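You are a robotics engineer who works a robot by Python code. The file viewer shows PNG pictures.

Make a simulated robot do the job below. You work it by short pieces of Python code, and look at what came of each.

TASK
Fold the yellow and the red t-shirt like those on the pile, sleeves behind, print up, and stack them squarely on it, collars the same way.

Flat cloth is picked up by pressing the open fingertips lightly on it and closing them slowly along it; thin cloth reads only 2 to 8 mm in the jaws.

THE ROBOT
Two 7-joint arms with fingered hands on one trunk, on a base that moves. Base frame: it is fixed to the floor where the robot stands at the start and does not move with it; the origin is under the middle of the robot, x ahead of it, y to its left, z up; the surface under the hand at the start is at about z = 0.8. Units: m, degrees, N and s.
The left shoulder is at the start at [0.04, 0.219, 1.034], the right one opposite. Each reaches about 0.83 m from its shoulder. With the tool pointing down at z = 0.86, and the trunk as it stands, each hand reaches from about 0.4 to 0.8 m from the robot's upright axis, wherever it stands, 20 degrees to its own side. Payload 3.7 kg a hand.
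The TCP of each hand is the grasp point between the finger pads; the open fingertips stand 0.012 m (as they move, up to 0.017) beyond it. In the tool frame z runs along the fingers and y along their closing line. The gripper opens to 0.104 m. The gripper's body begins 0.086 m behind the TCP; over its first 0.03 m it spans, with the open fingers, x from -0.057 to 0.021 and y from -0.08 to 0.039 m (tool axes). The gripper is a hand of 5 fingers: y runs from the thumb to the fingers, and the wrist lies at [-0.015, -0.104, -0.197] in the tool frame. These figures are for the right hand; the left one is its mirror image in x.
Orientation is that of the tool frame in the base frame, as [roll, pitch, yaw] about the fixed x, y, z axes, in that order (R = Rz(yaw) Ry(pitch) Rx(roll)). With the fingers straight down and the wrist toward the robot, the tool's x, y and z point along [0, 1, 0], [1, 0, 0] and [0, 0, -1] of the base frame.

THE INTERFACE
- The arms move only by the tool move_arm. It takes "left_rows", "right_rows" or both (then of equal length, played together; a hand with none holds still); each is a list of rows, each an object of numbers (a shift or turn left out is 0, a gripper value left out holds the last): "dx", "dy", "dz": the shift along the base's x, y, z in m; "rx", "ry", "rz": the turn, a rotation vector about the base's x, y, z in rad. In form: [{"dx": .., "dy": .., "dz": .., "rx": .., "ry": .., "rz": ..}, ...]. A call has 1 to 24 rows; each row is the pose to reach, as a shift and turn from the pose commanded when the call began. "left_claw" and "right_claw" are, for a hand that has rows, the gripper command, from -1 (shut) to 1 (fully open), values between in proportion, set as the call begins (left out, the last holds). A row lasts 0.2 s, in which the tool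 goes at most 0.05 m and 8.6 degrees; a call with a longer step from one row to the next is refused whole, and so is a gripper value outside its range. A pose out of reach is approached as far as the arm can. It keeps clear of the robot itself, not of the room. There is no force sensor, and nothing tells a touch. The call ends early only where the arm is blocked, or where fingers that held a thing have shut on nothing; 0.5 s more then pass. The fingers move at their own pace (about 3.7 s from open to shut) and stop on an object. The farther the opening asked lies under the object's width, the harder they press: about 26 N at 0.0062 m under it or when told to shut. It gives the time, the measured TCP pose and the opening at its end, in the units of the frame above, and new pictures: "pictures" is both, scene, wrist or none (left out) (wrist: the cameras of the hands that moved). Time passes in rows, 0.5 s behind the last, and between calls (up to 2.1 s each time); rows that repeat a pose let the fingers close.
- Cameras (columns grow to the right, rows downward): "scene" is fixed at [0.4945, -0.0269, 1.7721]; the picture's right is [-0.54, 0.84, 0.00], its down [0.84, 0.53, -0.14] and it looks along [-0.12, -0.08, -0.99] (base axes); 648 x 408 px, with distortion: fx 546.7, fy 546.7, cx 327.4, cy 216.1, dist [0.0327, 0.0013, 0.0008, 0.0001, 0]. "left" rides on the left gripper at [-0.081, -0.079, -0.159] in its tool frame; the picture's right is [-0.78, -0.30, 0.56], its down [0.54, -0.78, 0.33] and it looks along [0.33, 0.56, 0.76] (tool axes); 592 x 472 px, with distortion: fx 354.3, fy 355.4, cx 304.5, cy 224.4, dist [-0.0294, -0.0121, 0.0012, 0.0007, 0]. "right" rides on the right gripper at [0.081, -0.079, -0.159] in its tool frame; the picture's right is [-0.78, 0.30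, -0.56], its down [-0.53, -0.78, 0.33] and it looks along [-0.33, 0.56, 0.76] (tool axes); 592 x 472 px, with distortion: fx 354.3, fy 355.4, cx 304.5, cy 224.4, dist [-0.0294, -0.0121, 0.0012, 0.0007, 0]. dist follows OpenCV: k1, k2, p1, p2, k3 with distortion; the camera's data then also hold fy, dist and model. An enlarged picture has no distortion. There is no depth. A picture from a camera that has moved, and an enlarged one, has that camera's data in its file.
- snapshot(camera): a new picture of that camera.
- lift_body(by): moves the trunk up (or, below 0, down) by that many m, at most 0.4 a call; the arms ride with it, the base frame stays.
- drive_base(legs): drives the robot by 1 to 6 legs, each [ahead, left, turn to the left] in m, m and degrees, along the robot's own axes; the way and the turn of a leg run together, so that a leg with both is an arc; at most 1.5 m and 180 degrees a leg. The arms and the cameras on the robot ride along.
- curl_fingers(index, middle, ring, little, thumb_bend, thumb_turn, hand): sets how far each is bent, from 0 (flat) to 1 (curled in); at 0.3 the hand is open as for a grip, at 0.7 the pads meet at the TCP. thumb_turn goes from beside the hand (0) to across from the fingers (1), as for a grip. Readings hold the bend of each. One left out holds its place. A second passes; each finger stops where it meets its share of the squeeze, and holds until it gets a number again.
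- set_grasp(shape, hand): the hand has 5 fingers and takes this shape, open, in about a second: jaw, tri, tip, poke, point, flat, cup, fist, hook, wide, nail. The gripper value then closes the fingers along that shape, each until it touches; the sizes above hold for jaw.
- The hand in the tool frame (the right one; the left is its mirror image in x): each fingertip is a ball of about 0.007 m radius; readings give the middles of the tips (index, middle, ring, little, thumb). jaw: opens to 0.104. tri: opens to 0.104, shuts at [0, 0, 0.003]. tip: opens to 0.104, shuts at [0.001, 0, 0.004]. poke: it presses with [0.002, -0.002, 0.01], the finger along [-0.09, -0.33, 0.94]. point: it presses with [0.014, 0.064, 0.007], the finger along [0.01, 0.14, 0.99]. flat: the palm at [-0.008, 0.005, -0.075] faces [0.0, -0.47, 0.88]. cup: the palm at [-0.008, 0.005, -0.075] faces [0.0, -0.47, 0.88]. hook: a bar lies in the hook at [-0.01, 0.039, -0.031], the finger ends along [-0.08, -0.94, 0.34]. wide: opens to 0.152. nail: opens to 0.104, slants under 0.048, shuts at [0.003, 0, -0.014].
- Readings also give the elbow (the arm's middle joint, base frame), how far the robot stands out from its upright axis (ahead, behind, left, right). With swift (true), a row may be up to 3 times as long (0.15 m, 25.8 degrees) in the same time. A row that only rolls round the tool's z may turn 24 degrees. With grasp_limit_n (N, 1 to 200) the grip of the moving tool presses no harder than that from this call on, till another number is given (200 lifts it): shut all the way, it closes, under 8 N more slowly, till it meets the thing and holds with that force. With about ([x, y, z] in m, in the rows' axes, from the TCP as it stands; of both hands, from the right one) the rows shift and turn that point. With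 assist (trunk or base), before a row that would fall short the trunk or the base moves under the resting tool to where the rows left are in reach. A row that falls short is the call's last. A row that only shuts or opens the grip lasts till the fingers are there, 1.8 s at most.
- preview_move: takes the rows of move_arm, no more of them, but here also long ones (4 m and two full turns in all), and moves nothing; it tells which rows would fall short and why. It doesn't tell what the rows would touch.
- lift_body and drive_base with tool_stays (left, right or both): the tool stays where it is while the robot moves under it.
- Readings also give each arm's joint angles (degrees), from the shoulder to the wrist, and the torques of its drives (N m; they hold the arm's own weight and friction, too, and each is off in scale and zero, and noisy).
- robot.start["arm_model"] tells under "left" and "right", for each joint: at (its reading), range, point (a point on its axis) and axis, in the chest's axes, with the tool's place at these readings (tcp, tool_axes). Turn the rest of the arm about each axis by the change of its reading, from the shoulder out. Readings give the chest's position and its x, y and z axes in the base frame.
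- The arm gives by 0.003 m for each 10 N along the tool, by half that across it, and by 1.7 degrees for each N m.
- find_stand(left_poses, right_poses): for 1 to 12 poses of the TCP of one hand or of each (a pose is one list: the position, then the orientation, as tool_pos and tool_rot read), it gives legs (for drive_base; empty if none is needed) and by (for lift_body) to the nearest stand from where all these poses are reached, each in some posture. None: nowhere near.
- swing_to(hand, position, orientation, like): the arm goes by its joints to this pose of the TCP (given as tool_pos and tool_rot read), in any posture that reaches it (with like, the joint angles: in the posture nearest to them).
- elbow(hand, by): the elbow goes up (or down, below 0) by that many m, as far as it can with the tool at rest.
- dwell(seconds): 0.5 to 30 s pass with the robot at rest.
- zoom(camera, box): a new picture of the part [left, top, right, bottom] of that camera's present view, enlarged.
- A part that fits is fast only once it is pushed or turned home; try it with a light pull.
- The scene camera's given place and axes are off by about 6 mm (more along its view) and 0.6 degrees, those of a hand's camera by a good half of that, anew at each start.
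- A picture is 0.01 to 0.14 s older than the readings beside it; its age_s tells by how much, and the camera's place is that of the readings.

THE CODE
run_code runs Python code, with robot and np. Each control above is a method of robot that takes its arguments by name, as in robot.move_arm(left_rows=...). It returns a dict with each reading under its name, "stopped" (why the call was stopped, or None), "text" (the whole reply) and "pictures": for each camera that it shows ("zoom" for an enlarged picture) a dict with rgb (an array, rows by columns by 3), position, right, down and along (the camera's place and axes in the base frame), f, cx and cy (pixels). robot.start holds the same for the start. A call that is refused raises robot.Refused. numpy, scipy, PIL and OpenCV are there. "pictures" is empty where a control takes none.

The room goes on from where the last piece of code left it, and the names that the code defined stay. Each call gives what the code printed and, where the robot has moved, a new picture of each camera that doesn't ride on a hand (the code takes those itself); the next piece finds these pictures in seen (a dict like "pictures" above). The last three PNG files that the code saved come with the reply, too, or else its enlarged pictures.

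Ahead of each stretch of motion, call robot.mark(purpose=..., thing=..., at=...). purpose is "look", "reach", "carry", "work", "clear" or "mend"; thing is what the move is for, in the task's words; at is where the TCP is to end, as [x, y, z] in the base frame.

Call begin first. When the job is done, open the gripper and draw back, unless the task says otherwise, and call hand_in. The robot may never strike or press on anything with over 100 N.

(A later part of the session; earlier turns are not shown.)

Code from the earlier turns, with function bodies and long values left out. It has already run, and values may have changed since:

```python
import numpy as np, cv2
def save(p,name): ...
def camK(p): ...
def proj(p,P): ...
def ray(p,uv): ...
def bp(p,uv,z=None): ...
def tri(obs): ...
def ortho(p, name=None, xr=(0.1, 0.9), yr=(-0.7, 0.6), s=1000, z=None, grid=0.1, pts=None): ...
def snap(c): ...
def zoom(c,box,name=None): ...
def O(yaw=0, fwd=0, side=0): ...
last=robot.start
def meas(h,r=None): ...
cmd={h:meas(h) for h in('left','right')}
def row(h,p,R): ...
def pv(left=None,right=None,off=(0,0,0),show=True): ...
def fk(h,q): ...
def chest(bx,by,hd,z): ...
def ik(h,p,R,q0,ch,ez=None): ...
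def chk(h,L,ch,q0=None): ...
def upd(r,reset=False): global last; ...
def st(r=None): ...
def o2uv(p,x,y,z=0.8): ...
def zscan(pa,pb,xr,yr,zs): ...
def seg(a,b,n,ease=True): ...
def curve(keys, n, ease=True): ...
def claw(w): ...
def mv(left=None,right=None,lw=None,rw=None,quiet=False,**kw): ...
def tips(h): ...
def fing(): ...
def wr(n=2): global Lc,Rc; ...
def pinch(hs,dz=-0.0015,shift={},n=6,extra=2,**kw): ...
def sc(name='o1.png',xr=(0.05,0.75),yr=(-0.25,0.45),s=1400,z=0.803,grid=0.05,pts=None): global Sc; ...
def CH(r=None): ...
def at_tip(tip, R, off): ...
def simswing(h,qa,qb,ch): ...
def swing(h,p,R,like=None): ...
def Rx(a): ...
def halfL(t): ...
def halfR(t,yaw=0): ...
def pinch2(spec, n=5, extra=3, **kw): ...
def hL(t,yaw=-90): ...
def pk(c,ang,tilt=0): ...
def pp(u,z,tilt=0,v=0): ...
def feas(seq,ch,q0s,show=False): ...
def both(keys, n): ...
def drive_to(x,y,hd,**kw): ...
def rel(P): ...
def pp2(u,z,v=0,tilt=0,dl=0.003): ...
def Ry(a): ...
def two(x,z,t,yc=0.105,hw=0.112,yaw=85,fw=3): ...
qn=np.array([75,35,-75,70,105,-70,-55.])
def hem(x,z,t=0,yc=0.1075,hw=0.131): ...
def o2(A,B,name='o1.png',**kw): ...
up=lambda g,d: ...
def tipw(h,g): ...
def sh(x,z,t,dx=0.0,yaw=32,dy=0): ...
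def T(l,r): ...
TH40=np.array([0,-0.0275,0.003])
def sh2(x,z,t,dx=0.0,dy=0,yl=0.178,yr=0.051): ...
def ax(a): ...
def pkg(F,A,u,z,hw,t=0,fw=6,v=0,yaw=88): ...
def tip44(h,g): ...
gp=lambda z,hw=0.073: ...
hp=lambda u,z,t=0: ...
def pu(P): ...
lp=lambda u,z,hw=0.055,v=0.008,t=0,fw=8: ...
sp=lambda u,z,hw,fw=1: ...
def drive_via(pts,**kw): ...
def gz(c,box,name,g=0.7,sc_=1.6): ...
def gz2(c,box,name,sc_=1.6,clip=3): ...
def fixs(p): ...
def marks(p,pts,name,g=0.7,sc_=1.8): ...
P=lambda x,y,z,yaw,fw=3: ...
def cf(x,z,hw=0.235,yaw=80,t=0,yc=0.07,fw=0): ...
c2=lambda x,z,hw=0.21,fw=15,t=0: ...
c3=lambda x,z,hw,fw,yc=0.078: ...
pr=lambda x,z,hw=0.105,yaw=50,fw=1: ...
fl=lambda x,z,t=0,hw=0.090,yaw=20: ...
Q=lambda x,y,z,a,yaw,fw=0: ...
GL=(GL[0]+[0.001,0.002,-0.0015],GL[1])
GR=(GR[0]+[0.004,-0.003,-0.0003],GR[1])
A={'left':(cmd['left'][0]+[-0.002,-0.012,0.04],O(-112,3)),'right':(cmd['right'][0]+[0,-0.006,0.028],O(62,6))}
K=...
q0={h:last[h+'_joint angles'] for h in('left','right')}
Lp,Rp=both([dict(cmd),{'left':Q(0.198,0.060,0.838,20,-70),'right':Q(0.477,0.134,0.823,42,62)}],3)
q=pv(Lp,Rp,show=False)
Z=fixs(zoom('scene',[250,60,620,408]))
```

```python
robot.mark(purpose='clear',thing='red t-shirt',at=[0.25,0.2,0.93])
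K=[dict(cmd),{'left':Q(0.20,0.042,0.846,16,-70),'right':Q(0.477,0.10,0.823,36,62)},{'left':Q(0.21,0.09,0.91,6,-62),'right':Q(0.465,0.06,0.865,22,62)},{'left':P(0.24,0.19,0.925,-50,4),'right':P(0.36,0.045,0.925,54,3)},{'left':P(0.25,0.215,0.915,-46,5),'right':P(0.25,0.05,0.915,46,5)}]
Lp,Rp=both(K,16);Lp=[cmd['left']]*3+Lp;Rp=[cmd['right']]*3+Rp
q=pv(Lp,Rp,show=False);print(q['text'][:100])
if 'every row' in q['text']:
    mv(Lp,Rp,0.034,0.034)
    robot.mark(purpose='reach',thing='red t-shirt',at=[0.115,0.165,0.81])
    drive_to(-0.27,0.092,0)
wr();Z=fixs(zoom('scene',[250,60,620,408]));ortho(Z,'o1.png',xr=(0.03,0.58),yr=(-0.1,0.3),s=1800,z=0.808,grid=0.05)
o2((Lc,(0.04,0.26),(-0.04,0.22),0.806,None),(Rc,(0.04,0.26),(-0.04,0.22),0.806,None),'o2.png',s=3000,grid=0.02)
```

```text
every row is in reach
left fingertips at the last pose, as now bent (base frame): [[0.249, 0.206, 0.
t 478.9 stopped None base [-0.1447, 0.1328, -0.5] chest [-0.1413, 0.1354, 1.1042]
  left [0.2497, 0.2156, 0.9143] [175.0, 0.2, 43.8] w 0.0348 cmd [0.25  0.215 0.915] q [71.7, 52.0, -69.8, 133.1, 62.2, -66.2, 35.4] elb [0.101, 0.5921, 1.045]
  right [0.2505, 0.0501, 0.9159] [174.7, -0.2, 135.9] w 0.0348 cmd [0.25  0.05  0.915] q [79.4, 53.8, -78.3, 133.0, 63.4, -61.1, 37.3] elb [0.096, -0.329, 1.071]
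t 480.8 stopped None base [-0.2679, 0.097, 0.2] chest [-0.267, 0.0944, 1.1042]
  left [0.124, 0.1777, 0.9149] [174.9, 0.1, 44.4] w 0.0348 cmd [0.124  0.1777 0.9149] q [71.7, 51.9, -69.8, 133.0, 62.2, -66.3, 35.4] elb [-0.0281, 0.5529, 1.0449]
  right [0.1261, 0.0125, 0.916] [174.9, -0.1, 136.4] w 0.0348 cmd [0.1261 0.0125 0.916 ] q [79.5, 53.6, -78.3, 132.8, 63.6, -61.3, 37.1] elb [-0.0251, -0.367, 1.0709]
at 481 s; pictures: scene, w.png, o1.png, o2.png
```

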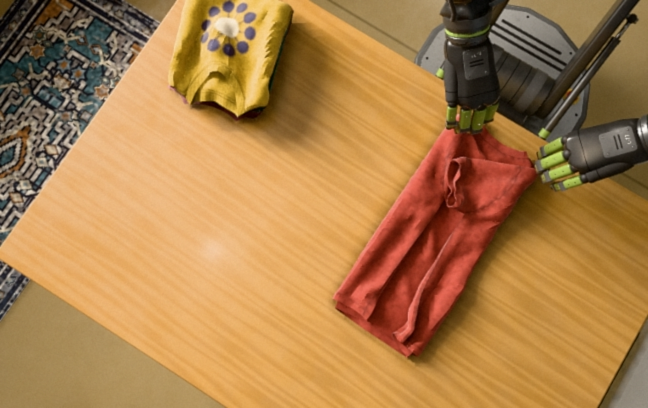

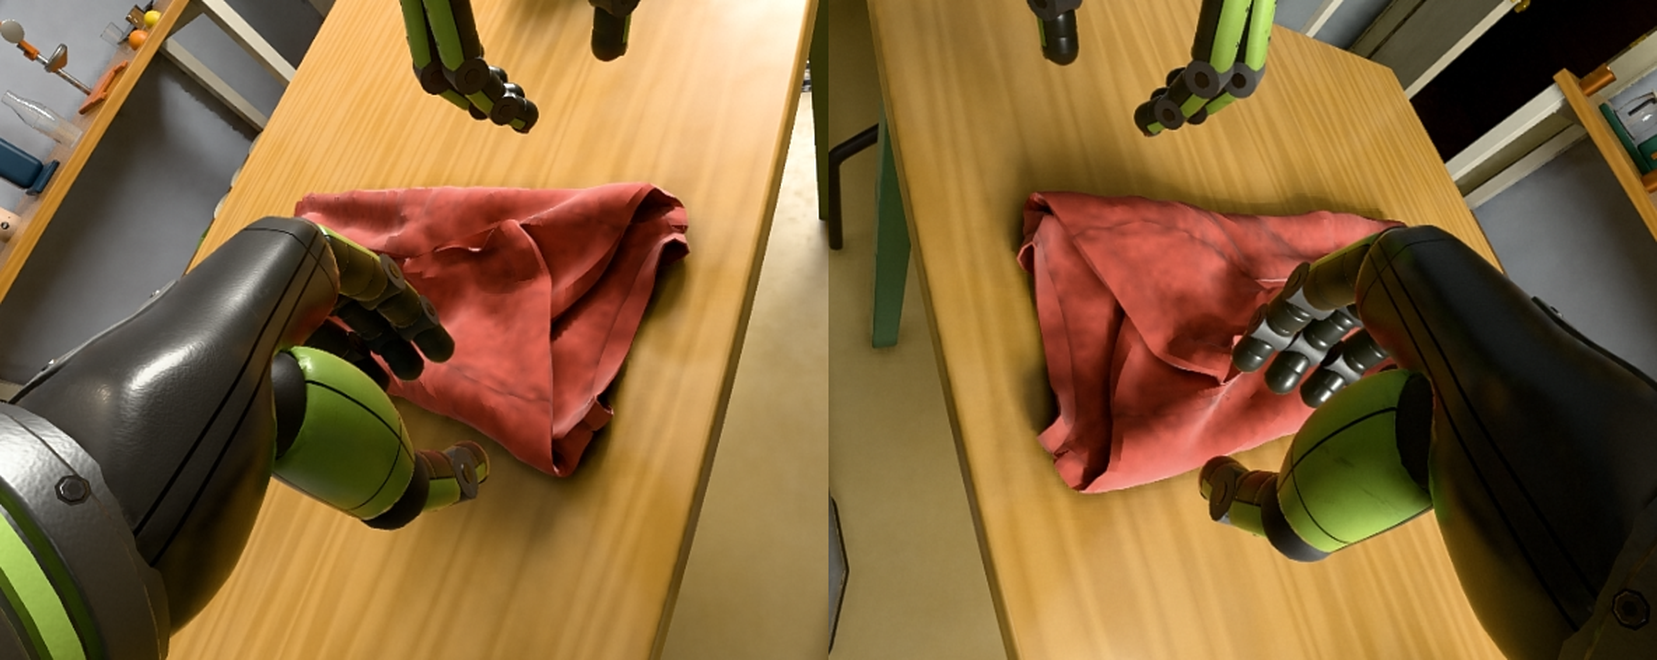

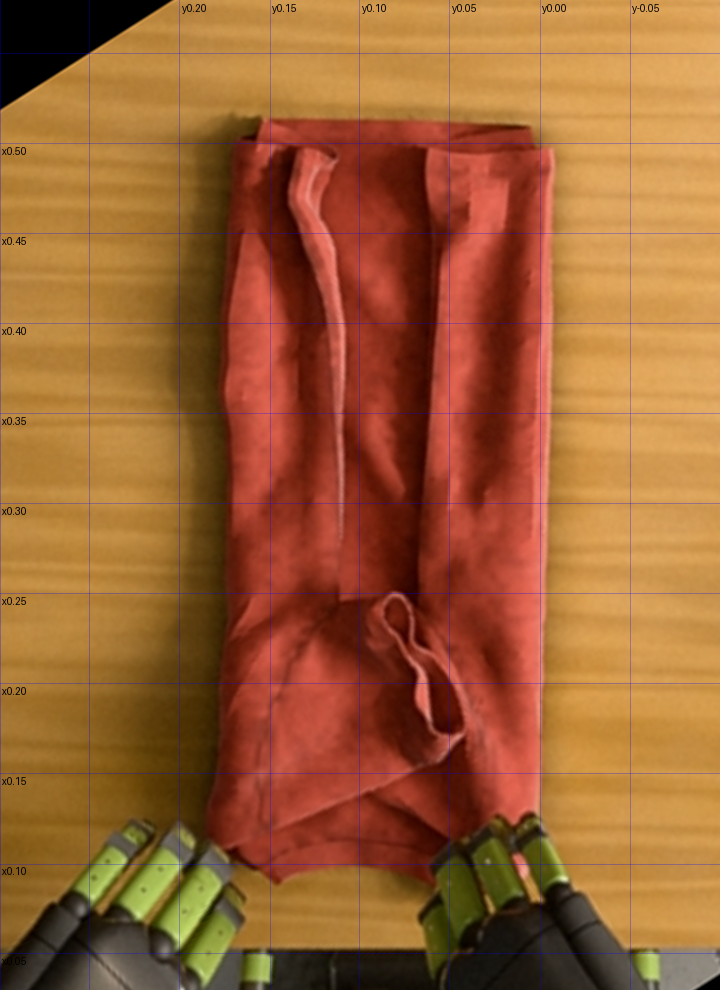

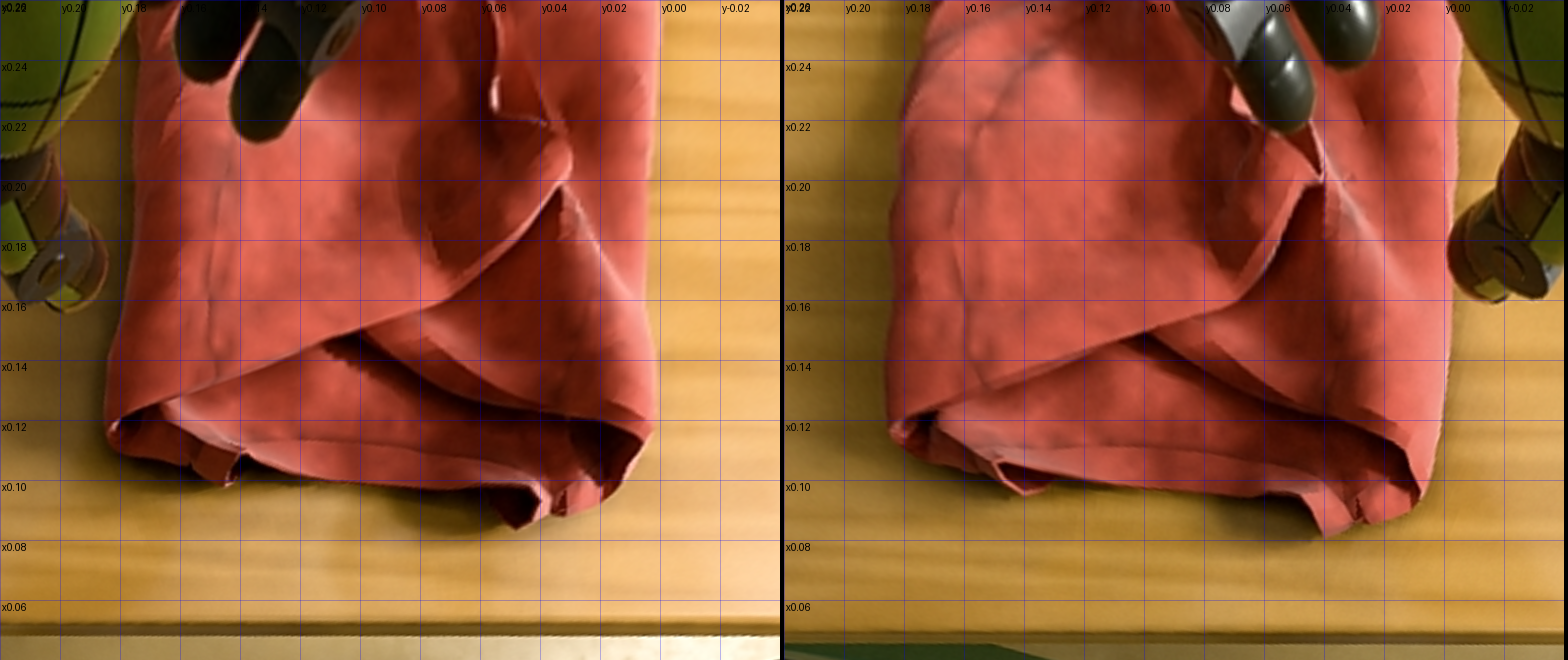

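```python
GL=(at_tip([0.110,0.197,0.8045],O(-50,5),TH40),O(-50,5));GR=(at_tip([0.098,-0.008,0.8045],O(50,5),TH40),O(50,5));print(GL[0],GR[0])
def sh3(x,z,t,dx=0.0,dy=0,yl=0.163,yr=0.026):
    return {'left':(np.array([x+dx,yl+dy,z]),Ry(t)*O(-48,4)),'right':(np.array([x-dx,yr+dy,z]),Ry(t)*O(48,4))}
q0={h:last[h+'_joint angles'] for h in('left','right')}
print(feas([{'left':GL,'right':GR},sh3(0.11,0.825,0,0.006),sh3(0.125,0.885,-3,0.005),sh3(0.18,0.945,-10,0.003)],chest(-0.267,0.094,0,1.104),q0))
for bx in(-0.02,-0.005): print(feas([sh3(0.42,0.945,-10),sh3(0.43,0.9,-40),sh3(0.462,0.853,-64,0,-0.008)],chest(bx,0.088,0,1.104),{'left':qn,'right':qn},True))
K=[dict(cmd),{'left':up(GL,0.03),'right':up(GR,0.03)},{'left':up(GL,-0.002),'right':up(GR,-0.002)}]
Lp,Rp=both(K,6);q=pv(Lp,Rp,show=False);print(q['text'][:100])
if 'every row' in q['text']: mv(Lp,Rp,0.04,0.04);print(tips('left'));print(tips('right'));wr()
```

```text
[0.12744133 0.17621424 0.80988537] [0.11544133 0.01278576 0.80988537]
(np.float64(0.0), {'left': (14, np.float64(1.0)), 'right': (12, np.float64(1.02))})
left [0.42  0.163 0.945] err 0.000 0.0 [ 80  44 -70 113  83 -70  22] elb [0.26 0.51 1.07]
left [0.43  0.163 0.9  ] err 0.000 0.0 [ 75  32 -70  83 102 -84  11] elb [0.29 0.46 1.04]
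left [0.462 0.155 0.853] err 0.000 0.0 [  74   10  -71   33  108 -103   -6] elb [0.32 0.34 1.03]
right [0.42  0.026 0.945] err 0.000 0.0 [ 80  42 -70 112  82 -70  24] elb [ 0.27 -0.33  1.07]
right [0.43  0.026 0.9  ] err 0.000 0.0 [ 75  30 -69  82 101 -84  12] elb [ 0.29 -0.28  1.04]
right [0.462 0.018 0.853] err 0.000 0.0 [  74   10  -70   33  107 -103   -6] elb [ 0.32 -0.17  1.02]
(np.float64(0.0), {'left': (12, np.float64(1.03)), 'right': (12, np.float64(1.02))})
left [0.42  0.163 0.945] err 0.000 0.0 [ 79  45 -70 116  82 -70  24] elb [0.27 0.52 1.07]
left [0.43  0.163 0.9  ] err 0.000 0.0 [ 74  34 -69  87 102 -84  13] elb [0.3  0.47 1.04]
left [0.462 0.155 0.853] err 0.000 0.0 [  72   14  -70   43  109 -101   -1] elb [0.33 0.37 1.02]
right [0.42  0.026 0.945] err 0.000 0.0 [ 79  43 -69 115  81 -71  26] elb [ 0.28 -0.33  1.07]
right [0.43  0.026 0.9  ] err 0.000 0.0 [ 74  32 -69  87 101 -84  15] elb [ 0.3  -0.28  1.04]
right [0.462 0.018 0.853] err 0.000 0.0 [  72   14  -69   43  108 -101   -1] elb [ 0.33 -0.19  1.02]
(np.float64(0.0), {'left': (14, np.float64(1.02)), 'right': (14, np.float64(1.02))})
every row is in reach
left fingertips at the last pose, as now bent (base frame): [[0.138, 0.153, 0.
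t 482.4 stopped None base [-0.2679, 0.097, 0.2] chest [-0.2676, 0.0945, 1.1044]
  left [0.1271, 0.1763, 0.8098] [175.1, -0.1, 39.9] w 0.04 cmd [0.1274 0.1762 0.8079] q [58.0, 51.6, -76.4, 126.6, 49.1, -53.5, 27.6] elb [-0.0481, 0.5509, 0.9961]
  right [0.1149, 0.0134, 0.8105] [175.1, -0.1, 140.0] w 0.04 cmd [0.1154 0.0128 0.8079] q [64.4, 53.8, -84.8, 129.4, 46.7, -50.7, 34.0] elb [-0.0421, -0.3679, 1.019]
[[0.14   0.1515 0.8076]
 [0.1531 0.1622 0.8081]
 [0.165  0.1732 0.8116]
 [0.1782 0.1818 0.8243]
 [0.1091 0.1972 0.8041]]
[[ 0.1281  0.0375  0.8089]
 [ 0.141   0.0278  0.8094]
 [ 0.1533  0.0179  0.8136]
 [ 0.1652  0.008   0.8256]
 [ 0.0972 -0.008   0.8059]]
at 483 s; pictures: scene, w.png
```

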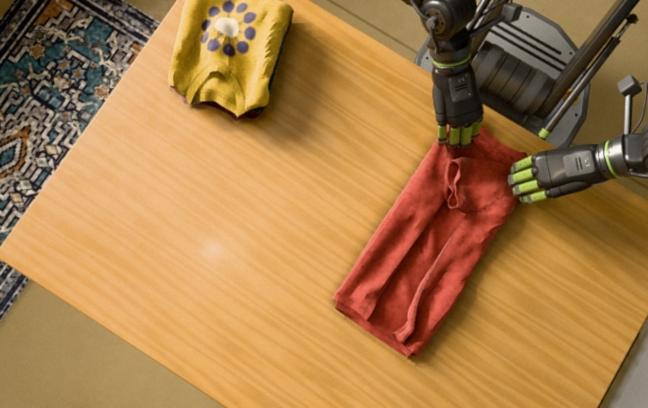

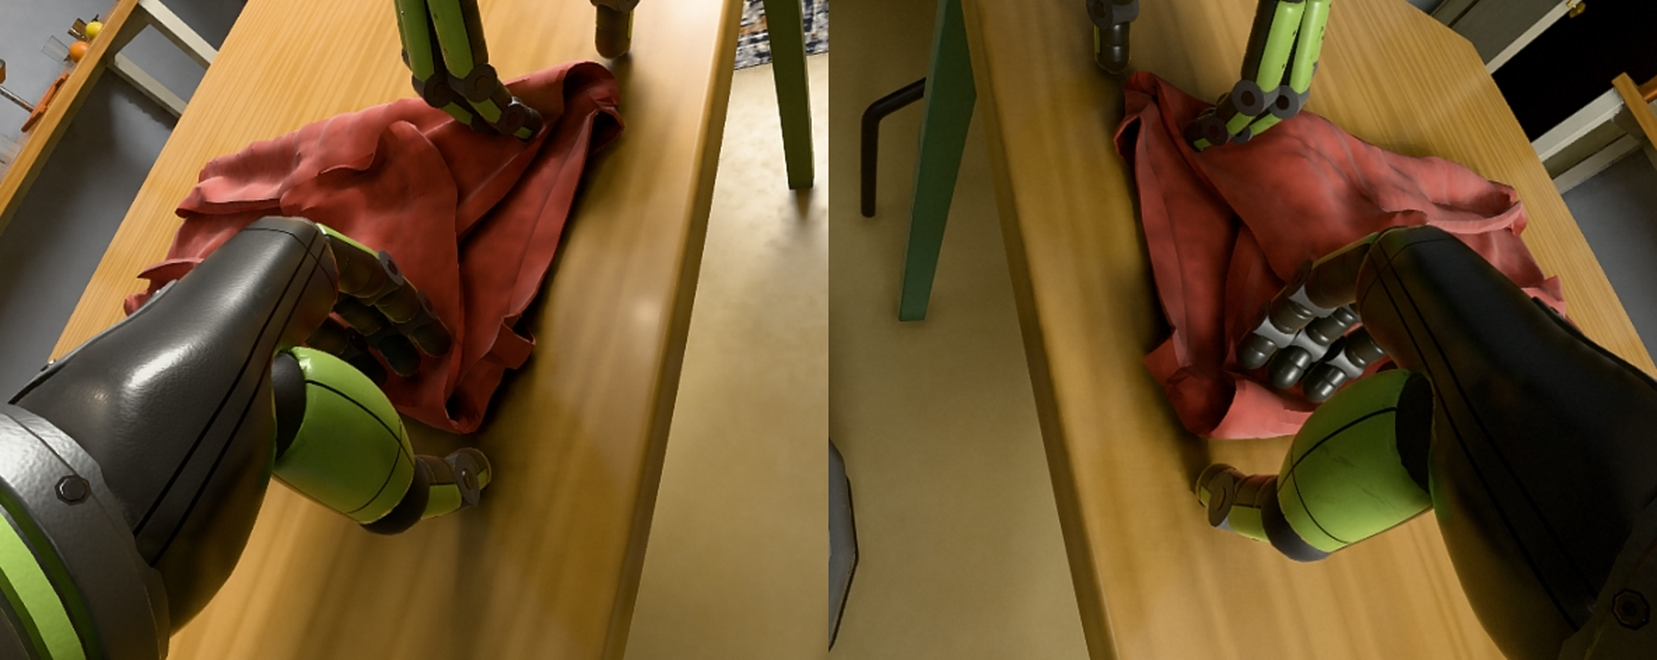

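```python
robot.mark(purpose='work',thing='red t-shirt',at=[0.18,0.163,0.945])
pinch2({'left':(-0.001,0.015),'right':(-0.001,0.015)},6,3,quiet=True);print(tips('left'));print(tips('right'));print(cmd['left'][0],cmd['right'][0])
Lp,Rp=both([dict(cmd),sh3(0.107,0.826,0,0.006,0,0.164,0.025),sh3(0.118,0.875,-3,0.005,0,0.164,0.025)],5);mv(Lp,Rp);wr()
```

```text
[[0.1341 0.1573 0.8055]
 [0.1461 0.1692 0.8055]
 [0.1576 0.1808 0.8098]
 [0.1686 0.1909 0.8217]
 [0.1309 0.1719 0.8046]]
[[ 1.222e-01  3.380e-02  8.056e-01]
 [ 1.362e-01  2.200e-02  8.066e-01]
 [ 1.462e-01  7.600e-03  8.087e-01]
 [ 1.574e-01 -3.000e-04  8.223e-01]
 [ 1.190e-01  1.820e-02  8.048e-01]]
[0.13708314 0.16472357 0.80688537] [0.12508314 0.02427643 0.80688537]
t 487.5 stopped None base [-0.2679, 0.097, 0.2] chest [-0.2664, 0.0944, 1.1043]
  left [0.1228, 0.1641, 0.8753] [178.3, 2.2, 42.1] w 0.0 cmd [0.123 0.164 0.875] q [67.5, 48.2, -72.2, 128.9, 60.8, -65.1, 32.5] elb [-0.02, 0.539, 1.024]
  right [0.1126, 0.0246, 0.8744] [178.2, -2.2, 138.0] w 0.0 cmd [0.113 0.025 0.875] q [74.1, 50.8, -80.4, 131.5, 60.1, -60.9, 37.2] elb [-0.017, -0.3571, 1.049]
at 488 s; pictures: scene, w.png
```

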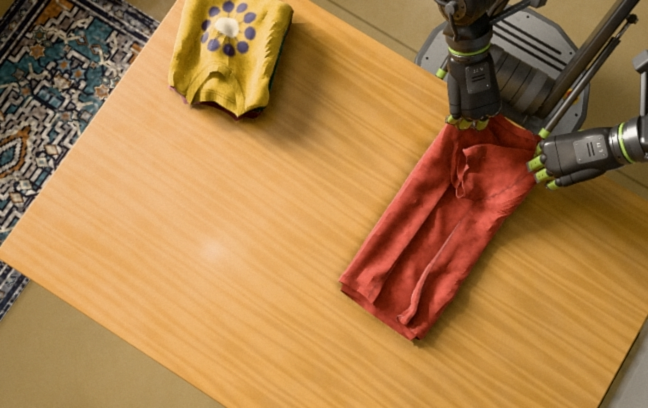

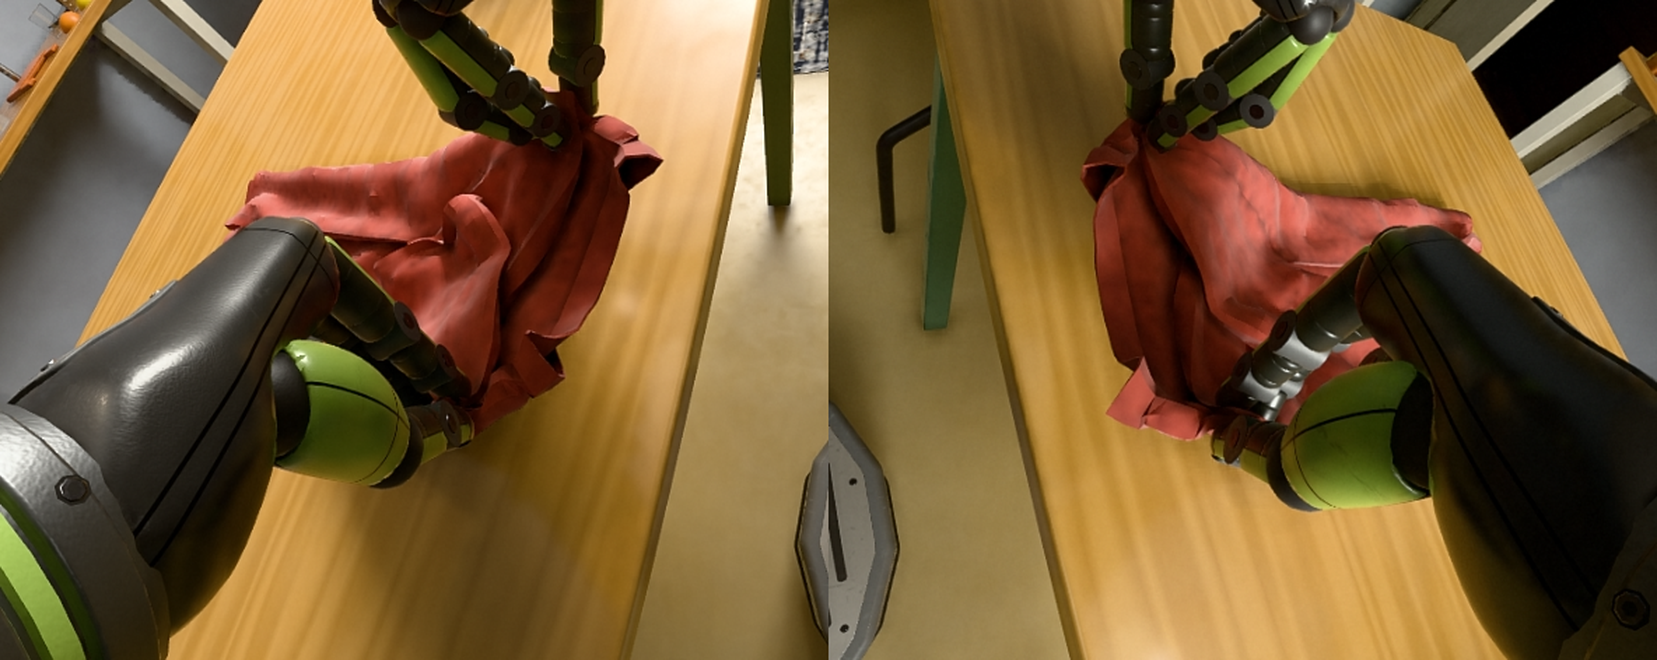

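```python
s3=lambda x,z,t,dx=0,dy=0,yl=0.164,yr=0.025: sh3(x,z,t,dx,dy,yl,yr)
Sc=fixs(snap('scene'));print('hem',bp(Sc,[(341,290),(414,341)],0.803))
robot.mark(purpose='work',thing='red t-shirt',at=[0.45,0.155,0.855])
Lp,Rp=both([dict(cmd),s3(0.15,0.935,-14,0.003,-0.002)],4);q=pv(Lp,Rp,show=False);print(q['text'][:100])
if 'every row' in q['text']:
    mv(Lp,Rp,quiet=True);drive_to(-0.028,0.088,0)
    K=[dict(cmd),s3(0.405,0.912,-34,0,-0.008),s3(0.428,0.878,-50,0,-0.009),s3(0.444,0.857,-62,0,-0.01)]
    Lp,Rp=both(K,9);q=pv(Lp,Rp,show=False);print(q['text'][:100])
    if 'every row' in q['text']: mv(Lp,Rp)
wr();Z=fixs(zoom('scene',[250,120,560,400]));ortho(Z,'o1.png',xr=(0.2,0.58),yr=(-0.1,0.3),s=2200,z=0.812,grid=0.05)
```

```text
hem [[ 0.4775 -0.0016  0.803 ]
 [ 0.4835  0.1513  0.803 ]]
every row is in reach
left fingertips at the last pose, as now bent (base frame): [[0.15, 0.155, 0.9
t 491.3 stopped None base [-0.0299, 0.0867, -0.2] chest [-0.0246, 0.0858, 1.1042]
  left [0.3944, 0.1512, 0.9348] [-174.3, 10.5, 42.6] w 0.0 cmd [0.3944 0.1512 0.9348] q [76.7, 42.2, -67.3, 114.1, 83.2, -73.7, 24.9] elb [0.255, 0.5049, 1.0559]
  right [0.3875, 0.0123, 0.9336] [-174.5, -10.5, 136.9] w 0.0 cmd [0.3875 0.0123 0.9336] q [82.5, 46.0, -74.9, 116.3, 85.8, -68.1, 26.0] elb [0.245, -0.3479, 1.079]
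every row is in reach
left fingertips at the last pose, as now bent (base frame): [[0.439, 0.146, 0.
t 494.2 stopped None base [-0.0298, 0.0868, -0.2] chest [-0.0242, 0.0858, 1.1042]
  left [0.4426, 0.1539, 0.857] [-132.6, 40.9, 62.4] w 0.0 cmd [0.444 0.154 0.857] q [72.7, 16.5, -70.5, 48.3, 109.1, -98.9, 0.6] elb [0.3099, 0.3771, 1.0189]
  right [0.4435, 0.0153, 0.8573] [-132.6, -41.0, 117.5] w 0.0 cmd [0.444 0.015 0.857] q [75.1, 17.5, -76.6, 48.2, 114.5, -96.6, -0.7] elb [0.3121, -0.21, 1.0299]
at 494 s; pictures: scene, w.png, o1.png
```

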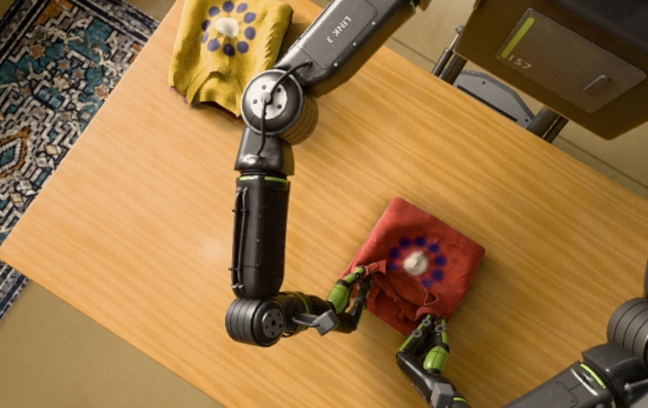

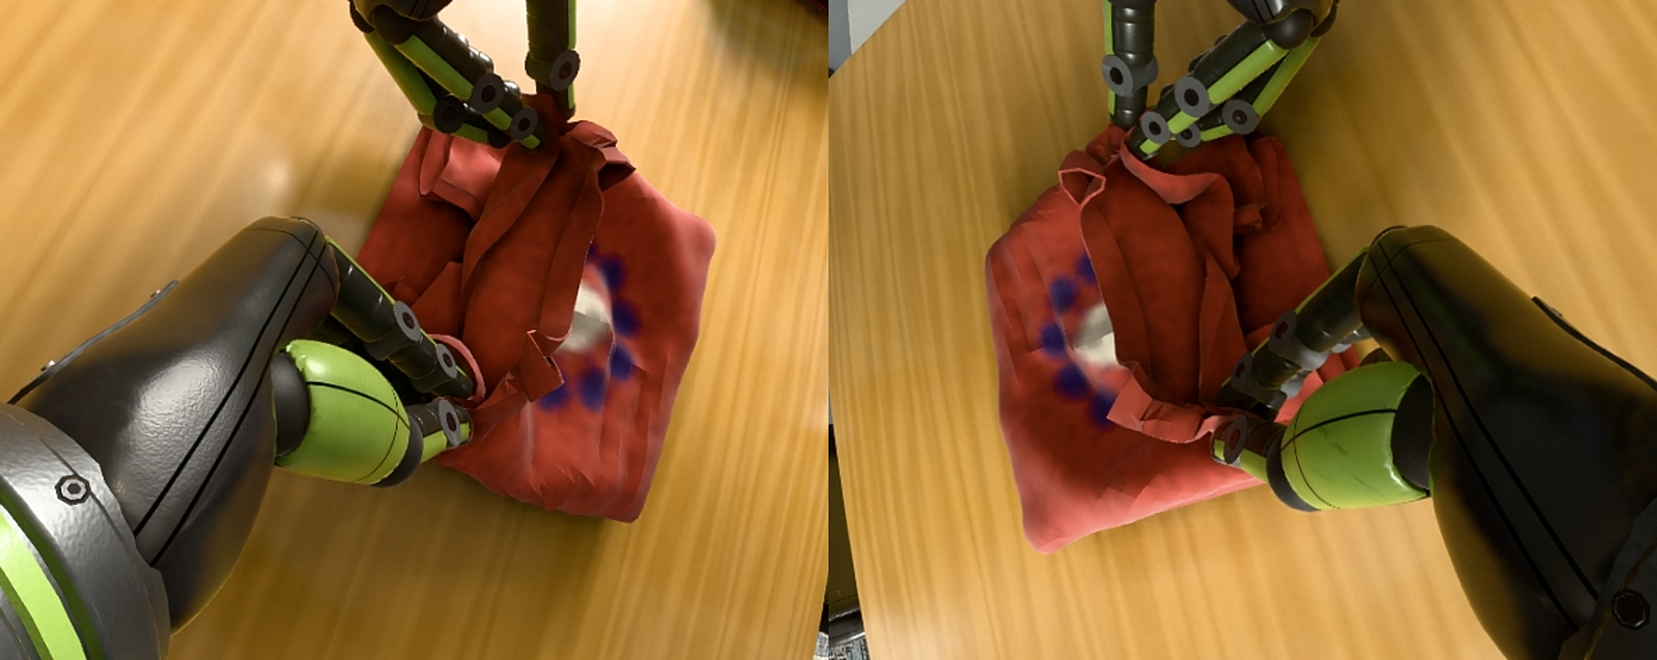

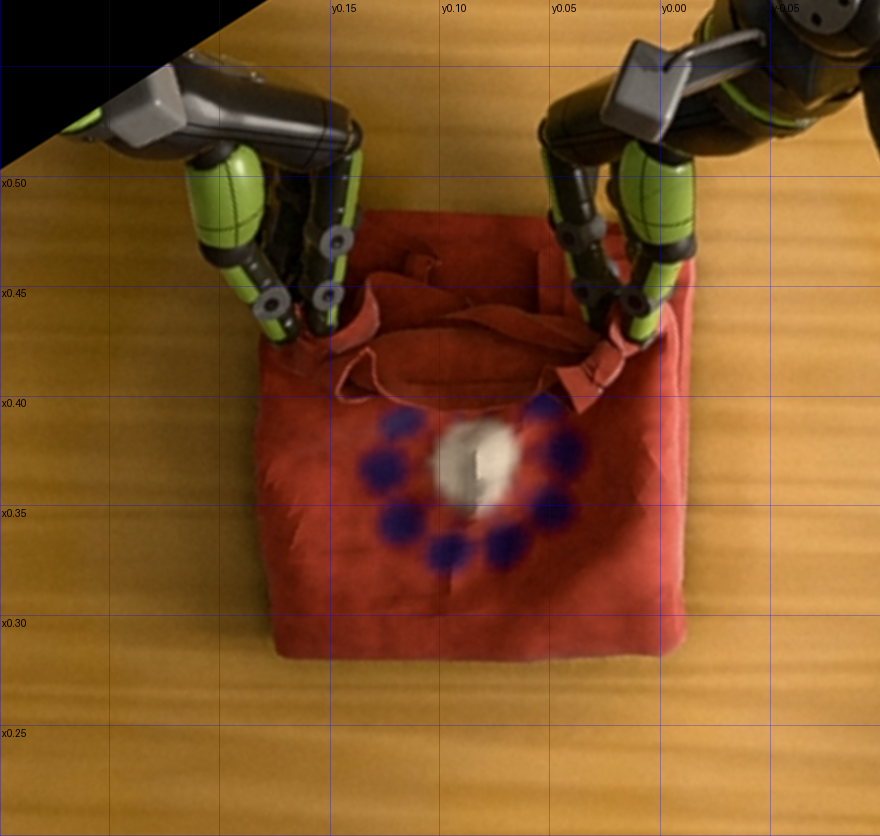

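```python
robot.mark(purpose='clear',thing='red t-shirt',at=[0.515,0.17,0.9])
K=[dict(cmd),s3(0.455,0.85,-52,0,0,0.135,0.033),s3(0.475,0.845,-40,0,0,0.130,0.038),s3(0.505,0.843,-26,0,0,0.133,0.035),s3(0.52,0.90,-12,0,0,0.165,0.002)]
Lp,Rp=both(K,11);Lp=[cmd['left']]*3+Lp;Rp=[cmd['right']]*3+Rp
q=pv(Lp,Rp,show=False);print(q['text'][:300])
if 'every row' in q['text']: mv(Lp,Rp,0.022,0.022)
wr();Z=fixs(zoom('scene',[250,120,560,400]));ortho(Z,'o1.png',xr=(0.2,0.58),yr=(-0.1,0.3),s=2200,z=0.812,grid=0.05)
```

```text
every row is in reach
left fingertips at the last pose, as now bent (base frame): [[0.517, 0.157, 0.897], [0.527, 0.171, 0.895], [0.538, 0.183, 0.896], [0.552, 0.193, 0.906], [0.513, 0.172, 0.897]]
right fingertips at the last pose, as now bent (base frame): [[0.517, 0.009, 0.896], [0.526, 0.001, 0.
t 498.1 stopped None base [-0.0298, 0.0868, -0.2] chest [-0.0249, 0.0859, 1.1035]
  left [0.5196, 0.1652, 0.9004] [-175.8, 8.7, 42.8] w 0.0232 cmd [0.52  0.165 0.9  ] q [77.7, 33.4, -71.3, 84.4, 85.7, -67.6, 2.8] elb [0.2831, 0.4641, 1.0519]
  right [0.5191, 0.0017, 0.9003] [-176.0, -8.7, 137.4] w 0.0208 cmd [0.52  0.002 0.9  ] q [81.7, 35.2, -77.7, 84.7, 89.9, -63.6, 2.2] elb [0.2809, -0.3, 1.069]
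at 498 s; pictures: scene, w.png, o1.png
```

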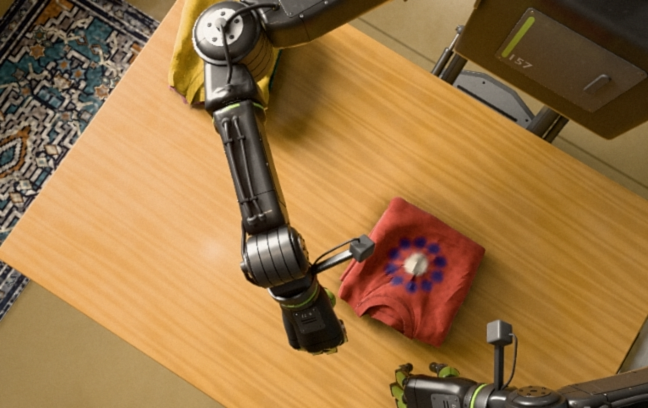

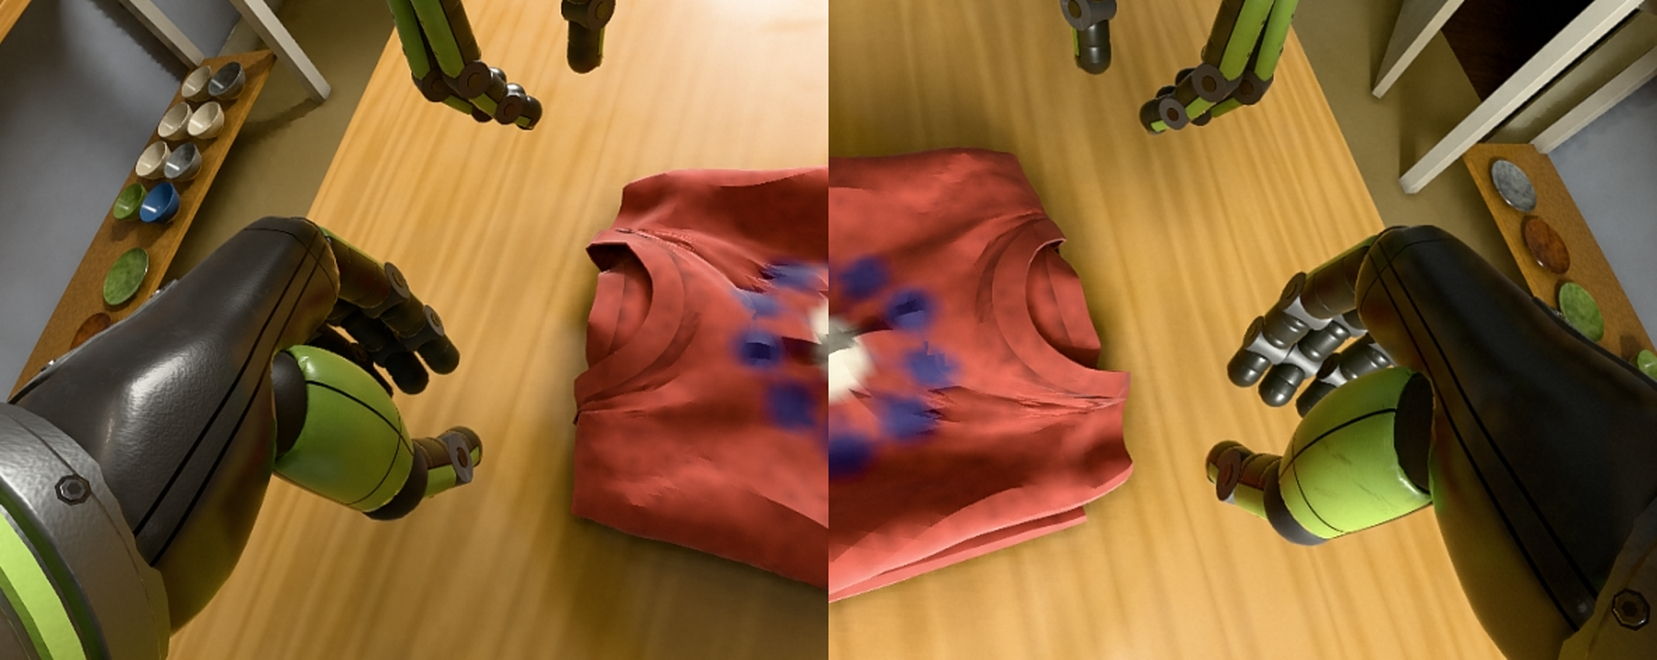

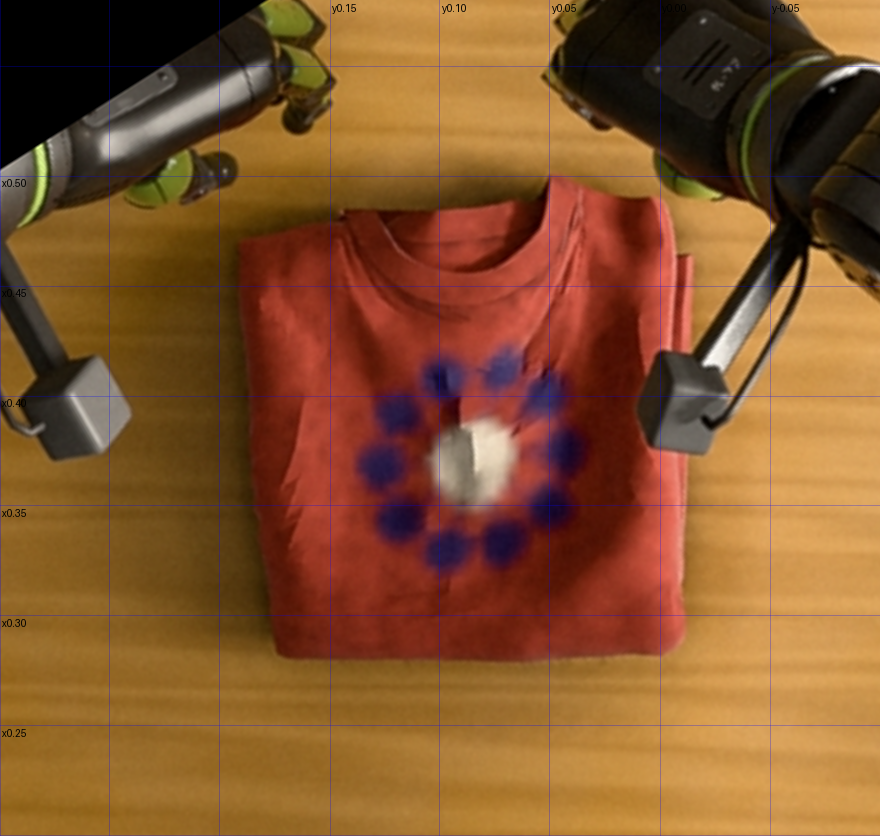

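```python
RA=1.5;RF=np.array([0.281,0.0815])
robot.mark(purpose='reach',thing='red t-shirt',at=[0.434,0.168,0.811])
gp=lambda z,hw=0.0825: pkg(RF,RA,0.154,z,hw,0,8,0)
G=gp(0.8105);pts=list(tip44('left',G['left']))+list(tip44('right',G['right']));print(np.round(pts,3))
o2((Lc,(0.38,0.52),(-0.05,0.22),0.806,pts),(Rc,(0.38,0.52),(-0.05,0.22),0.806,pts),'o1.png',s=2800,grid=0.02)
K=[dict(cmd),pkg(RF,RA,0.18,0.887,0.085,-3,7,0,74),gp(0.852),gp(0.835)]
Lp,Rp=both(K,10);q=pv(Lp,Rp,show=False);print(q['text'][:100])
if 'every row' in q['text']: mv(Lp,Rp,0.044,0.044);wr()
```

```text
[[ 0.429  0.138  0.811]
 [ 0.446  0.139  0.811]
 [ 0.463  0.14   0.815]
 [ 0.431  0.197  0.803]
 [ 0.431  0.032  0.811]
 [ 0.448  0.032  0.811]
 [ 0.465  0.033  0.815]
 [ 0.437 -0.026  0.803]]
every row is in reach
left fingertips at the last pose, as now bent (base frame): [[0.427, 0.149, 0.
t 501.3 stopped None base [-0.0298, 0.0868, -0.2] chest [-0.0252, 0.0859, 1.104]
  left [0.4322, 0.1678, 0.835] [171.8, 0.1, 3.6] w 0.0437 cmd [0.4328 0.168  0.835 ] q [60.8, 42.8, -65.3, 97.3, 99.2, -61.1, -43.9] elb [0.2301, 0.5071, 0.992]
  right [0.4362, 0.0037, 0.836] [171.9, 0.1, 179.3] w 0.0421 cmd [0.4371 0.0031 0.835 ] q [65.5, 42.8, -71.2, 94.7, 104.6, -59.9, -48.9] elb [0.239, -0.335, 1.009]
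at 502 s; pictures: scene, o1.png, w.png
```

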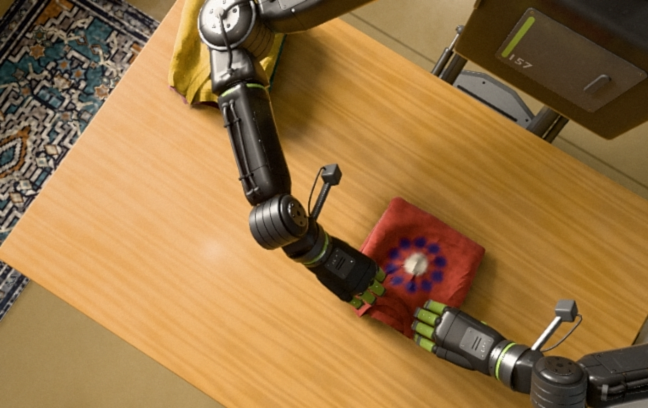

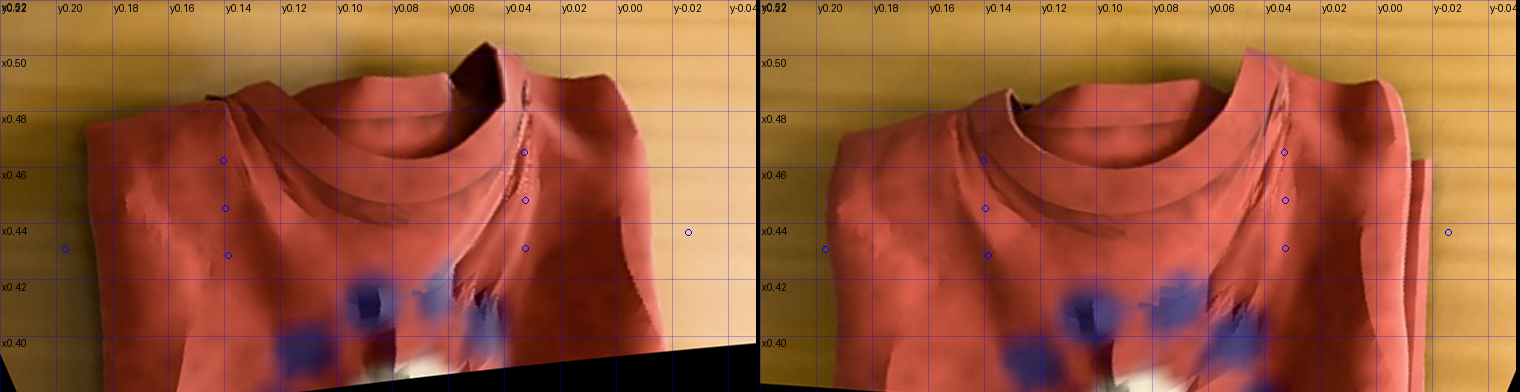

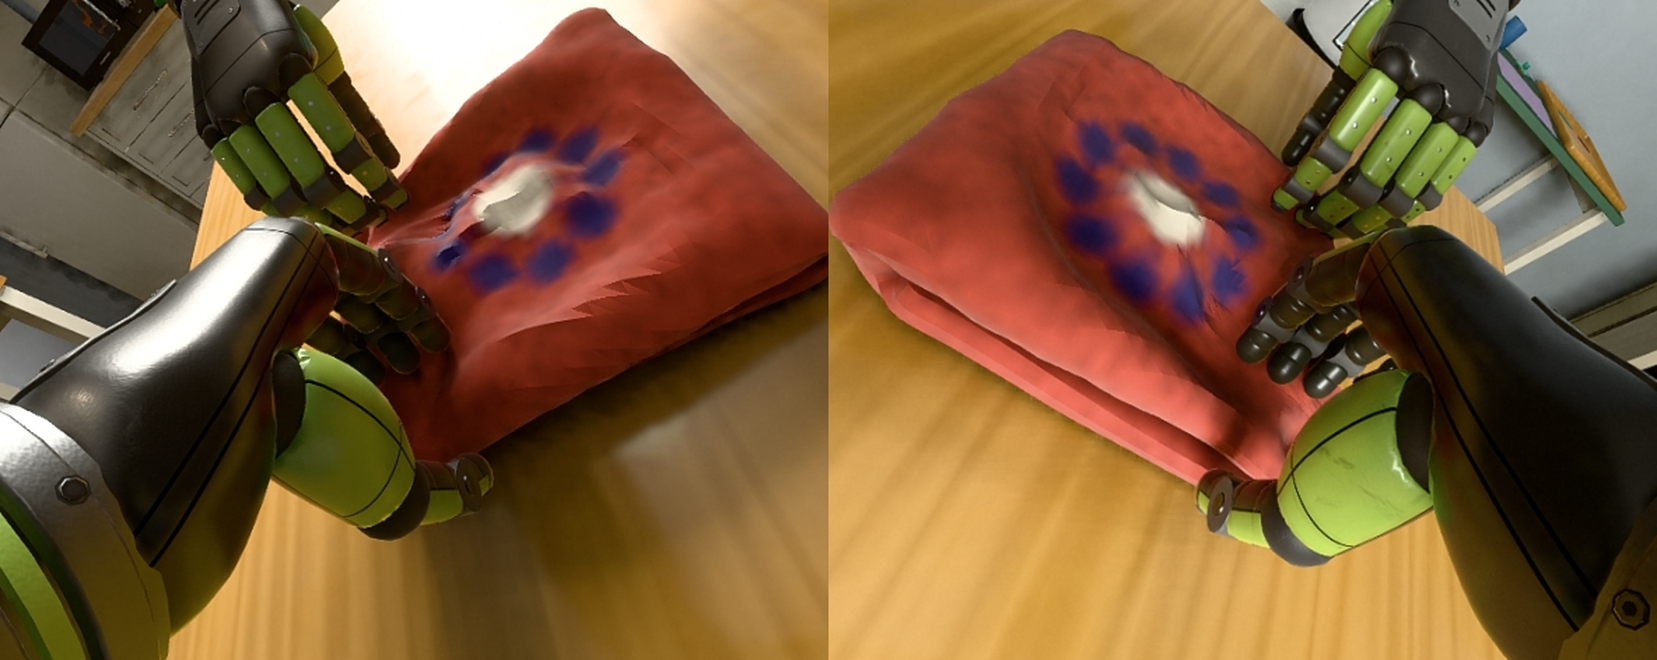

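```python
G=pkg(RF,RA,0.154,0.8105,0.0845,0,8,-0.002)
Lp,Rp=both([dict(cmd),G],3);mv(Lp,Rp,quiet=True);print(tips('left'));print(tips('right'))
robot.mark(purpose='carry',thing='red t-shirt',at=[0.43,0.15,0.87])
pinch2({'left':(-0.0025,0.019),'right':(-0.0025,0.018)},8,3,quiet=True);print(tips('left'));print(tips('right'))
hp=lambda u,z,t=0: pkg(RF,RA,u,z,0.066,t,8,-0.0025)
Lp,Rp=both([dict(cmd),hp(0.149,0.87)],4);mv(Lp,Rp);wr()
```

```text
[[0.4275 0.1387 0.8118]
 [0.4445 0.1393 0.8122]
 [0.4612 0.141  0.8155]
 [0.4765 0.142  0.8285]
 [0.4299 0.197  0.8041]]
[[ 0.4306  0.0283  0.8127]
 [ 0.4491  0.029   0.812 ]
 [ 0.4647  0.028   0.8151]
 [ 0.4806  0.0278  0.8294]
 [ 0.4365 -0.0293  0.8056]]
[[0.4296 0.1423 0.8079]
 [0.4449 0.1419 0.8088]
 [0.461  0.1491 0.8125]
 [0.4764 0.1506 0.8248]
 [0.4337 0.1588 0.8069]]
[[0.4288 0.027  0.8093]
 [0.4485 0.0258 0.8101]
 [0.4651 0.0184 0.8128]
 [0.479  0.0193 0.8251]
 [0.4357 0.0098 0.8082]]
t 508.0 stopped None base [-0.0298, 0.0868, -0.2] chest [-0.0251, 0.0861, 1.1039]
  left [0.4276, 0.1493, 0.8709] [171.8, 0.1, 3.7] w 0.0 cmd [0.4283 0.1489 0.87  ] q [65.1, 41.3, -65.4, 99.9, 98.8, -62.7, -37.5] elb [0.2433, 0.5011, 1.0071]
  right [0.4305, 0.0169, 0.8705] [171.8, 0.1, 179.2] w 0.0005 cmd [0.4317 0.0169 0.87  ] q [69.2, 42.2, -70.6, 97.7, 104.5, -61.4, -43.2] elb [0.2459, -0.3321, 1.0231]
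at 508 s; pictures: scene, w.png
```

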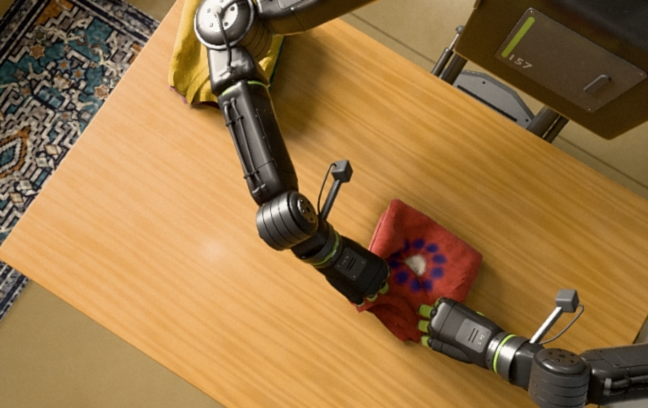

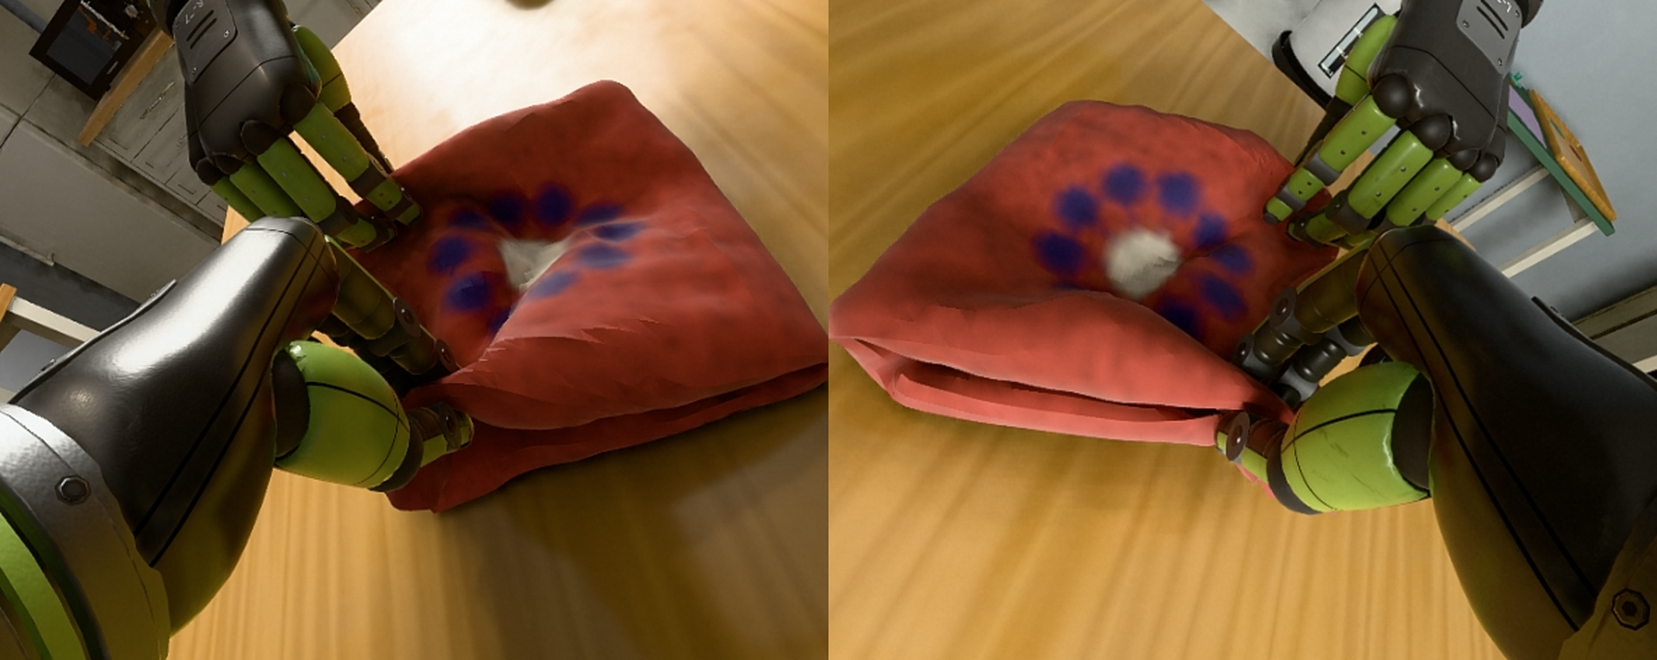

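```python
z1=gz2('left',[250,230,470,406],'z1.png',clip=3,sc_=1.8)
for z in(0.805,0.82,0.84): print(z,bp(Lc,np.array([(436,511),(392,506),(520,475),(700,428)])/1.4,z))
```

```text
0.805 [[0.4769 0.1629 0.805 ]
 [0.5038 0.1513 0.805 ]
 [0.4283 0.1628 0.805 ]
 [0.3502 0.174  0.805 ]]
0.82 [[0.4673 0.1687 0.82  ]
 [0.4922 0.1579 0.82  ]
 [0.4221 0.1686 0.82  ]
 [0.3496 0.179  0.82  ]]
0.84 [[0.4544 0.1765 0.84  ]
 [0.4768 0.1667 0.84  ]
 [0.4139 0.1763 0.84  ]
 [0.3487 0.1857 0.84  ]]
at 508 s; pictures: z1.png
```

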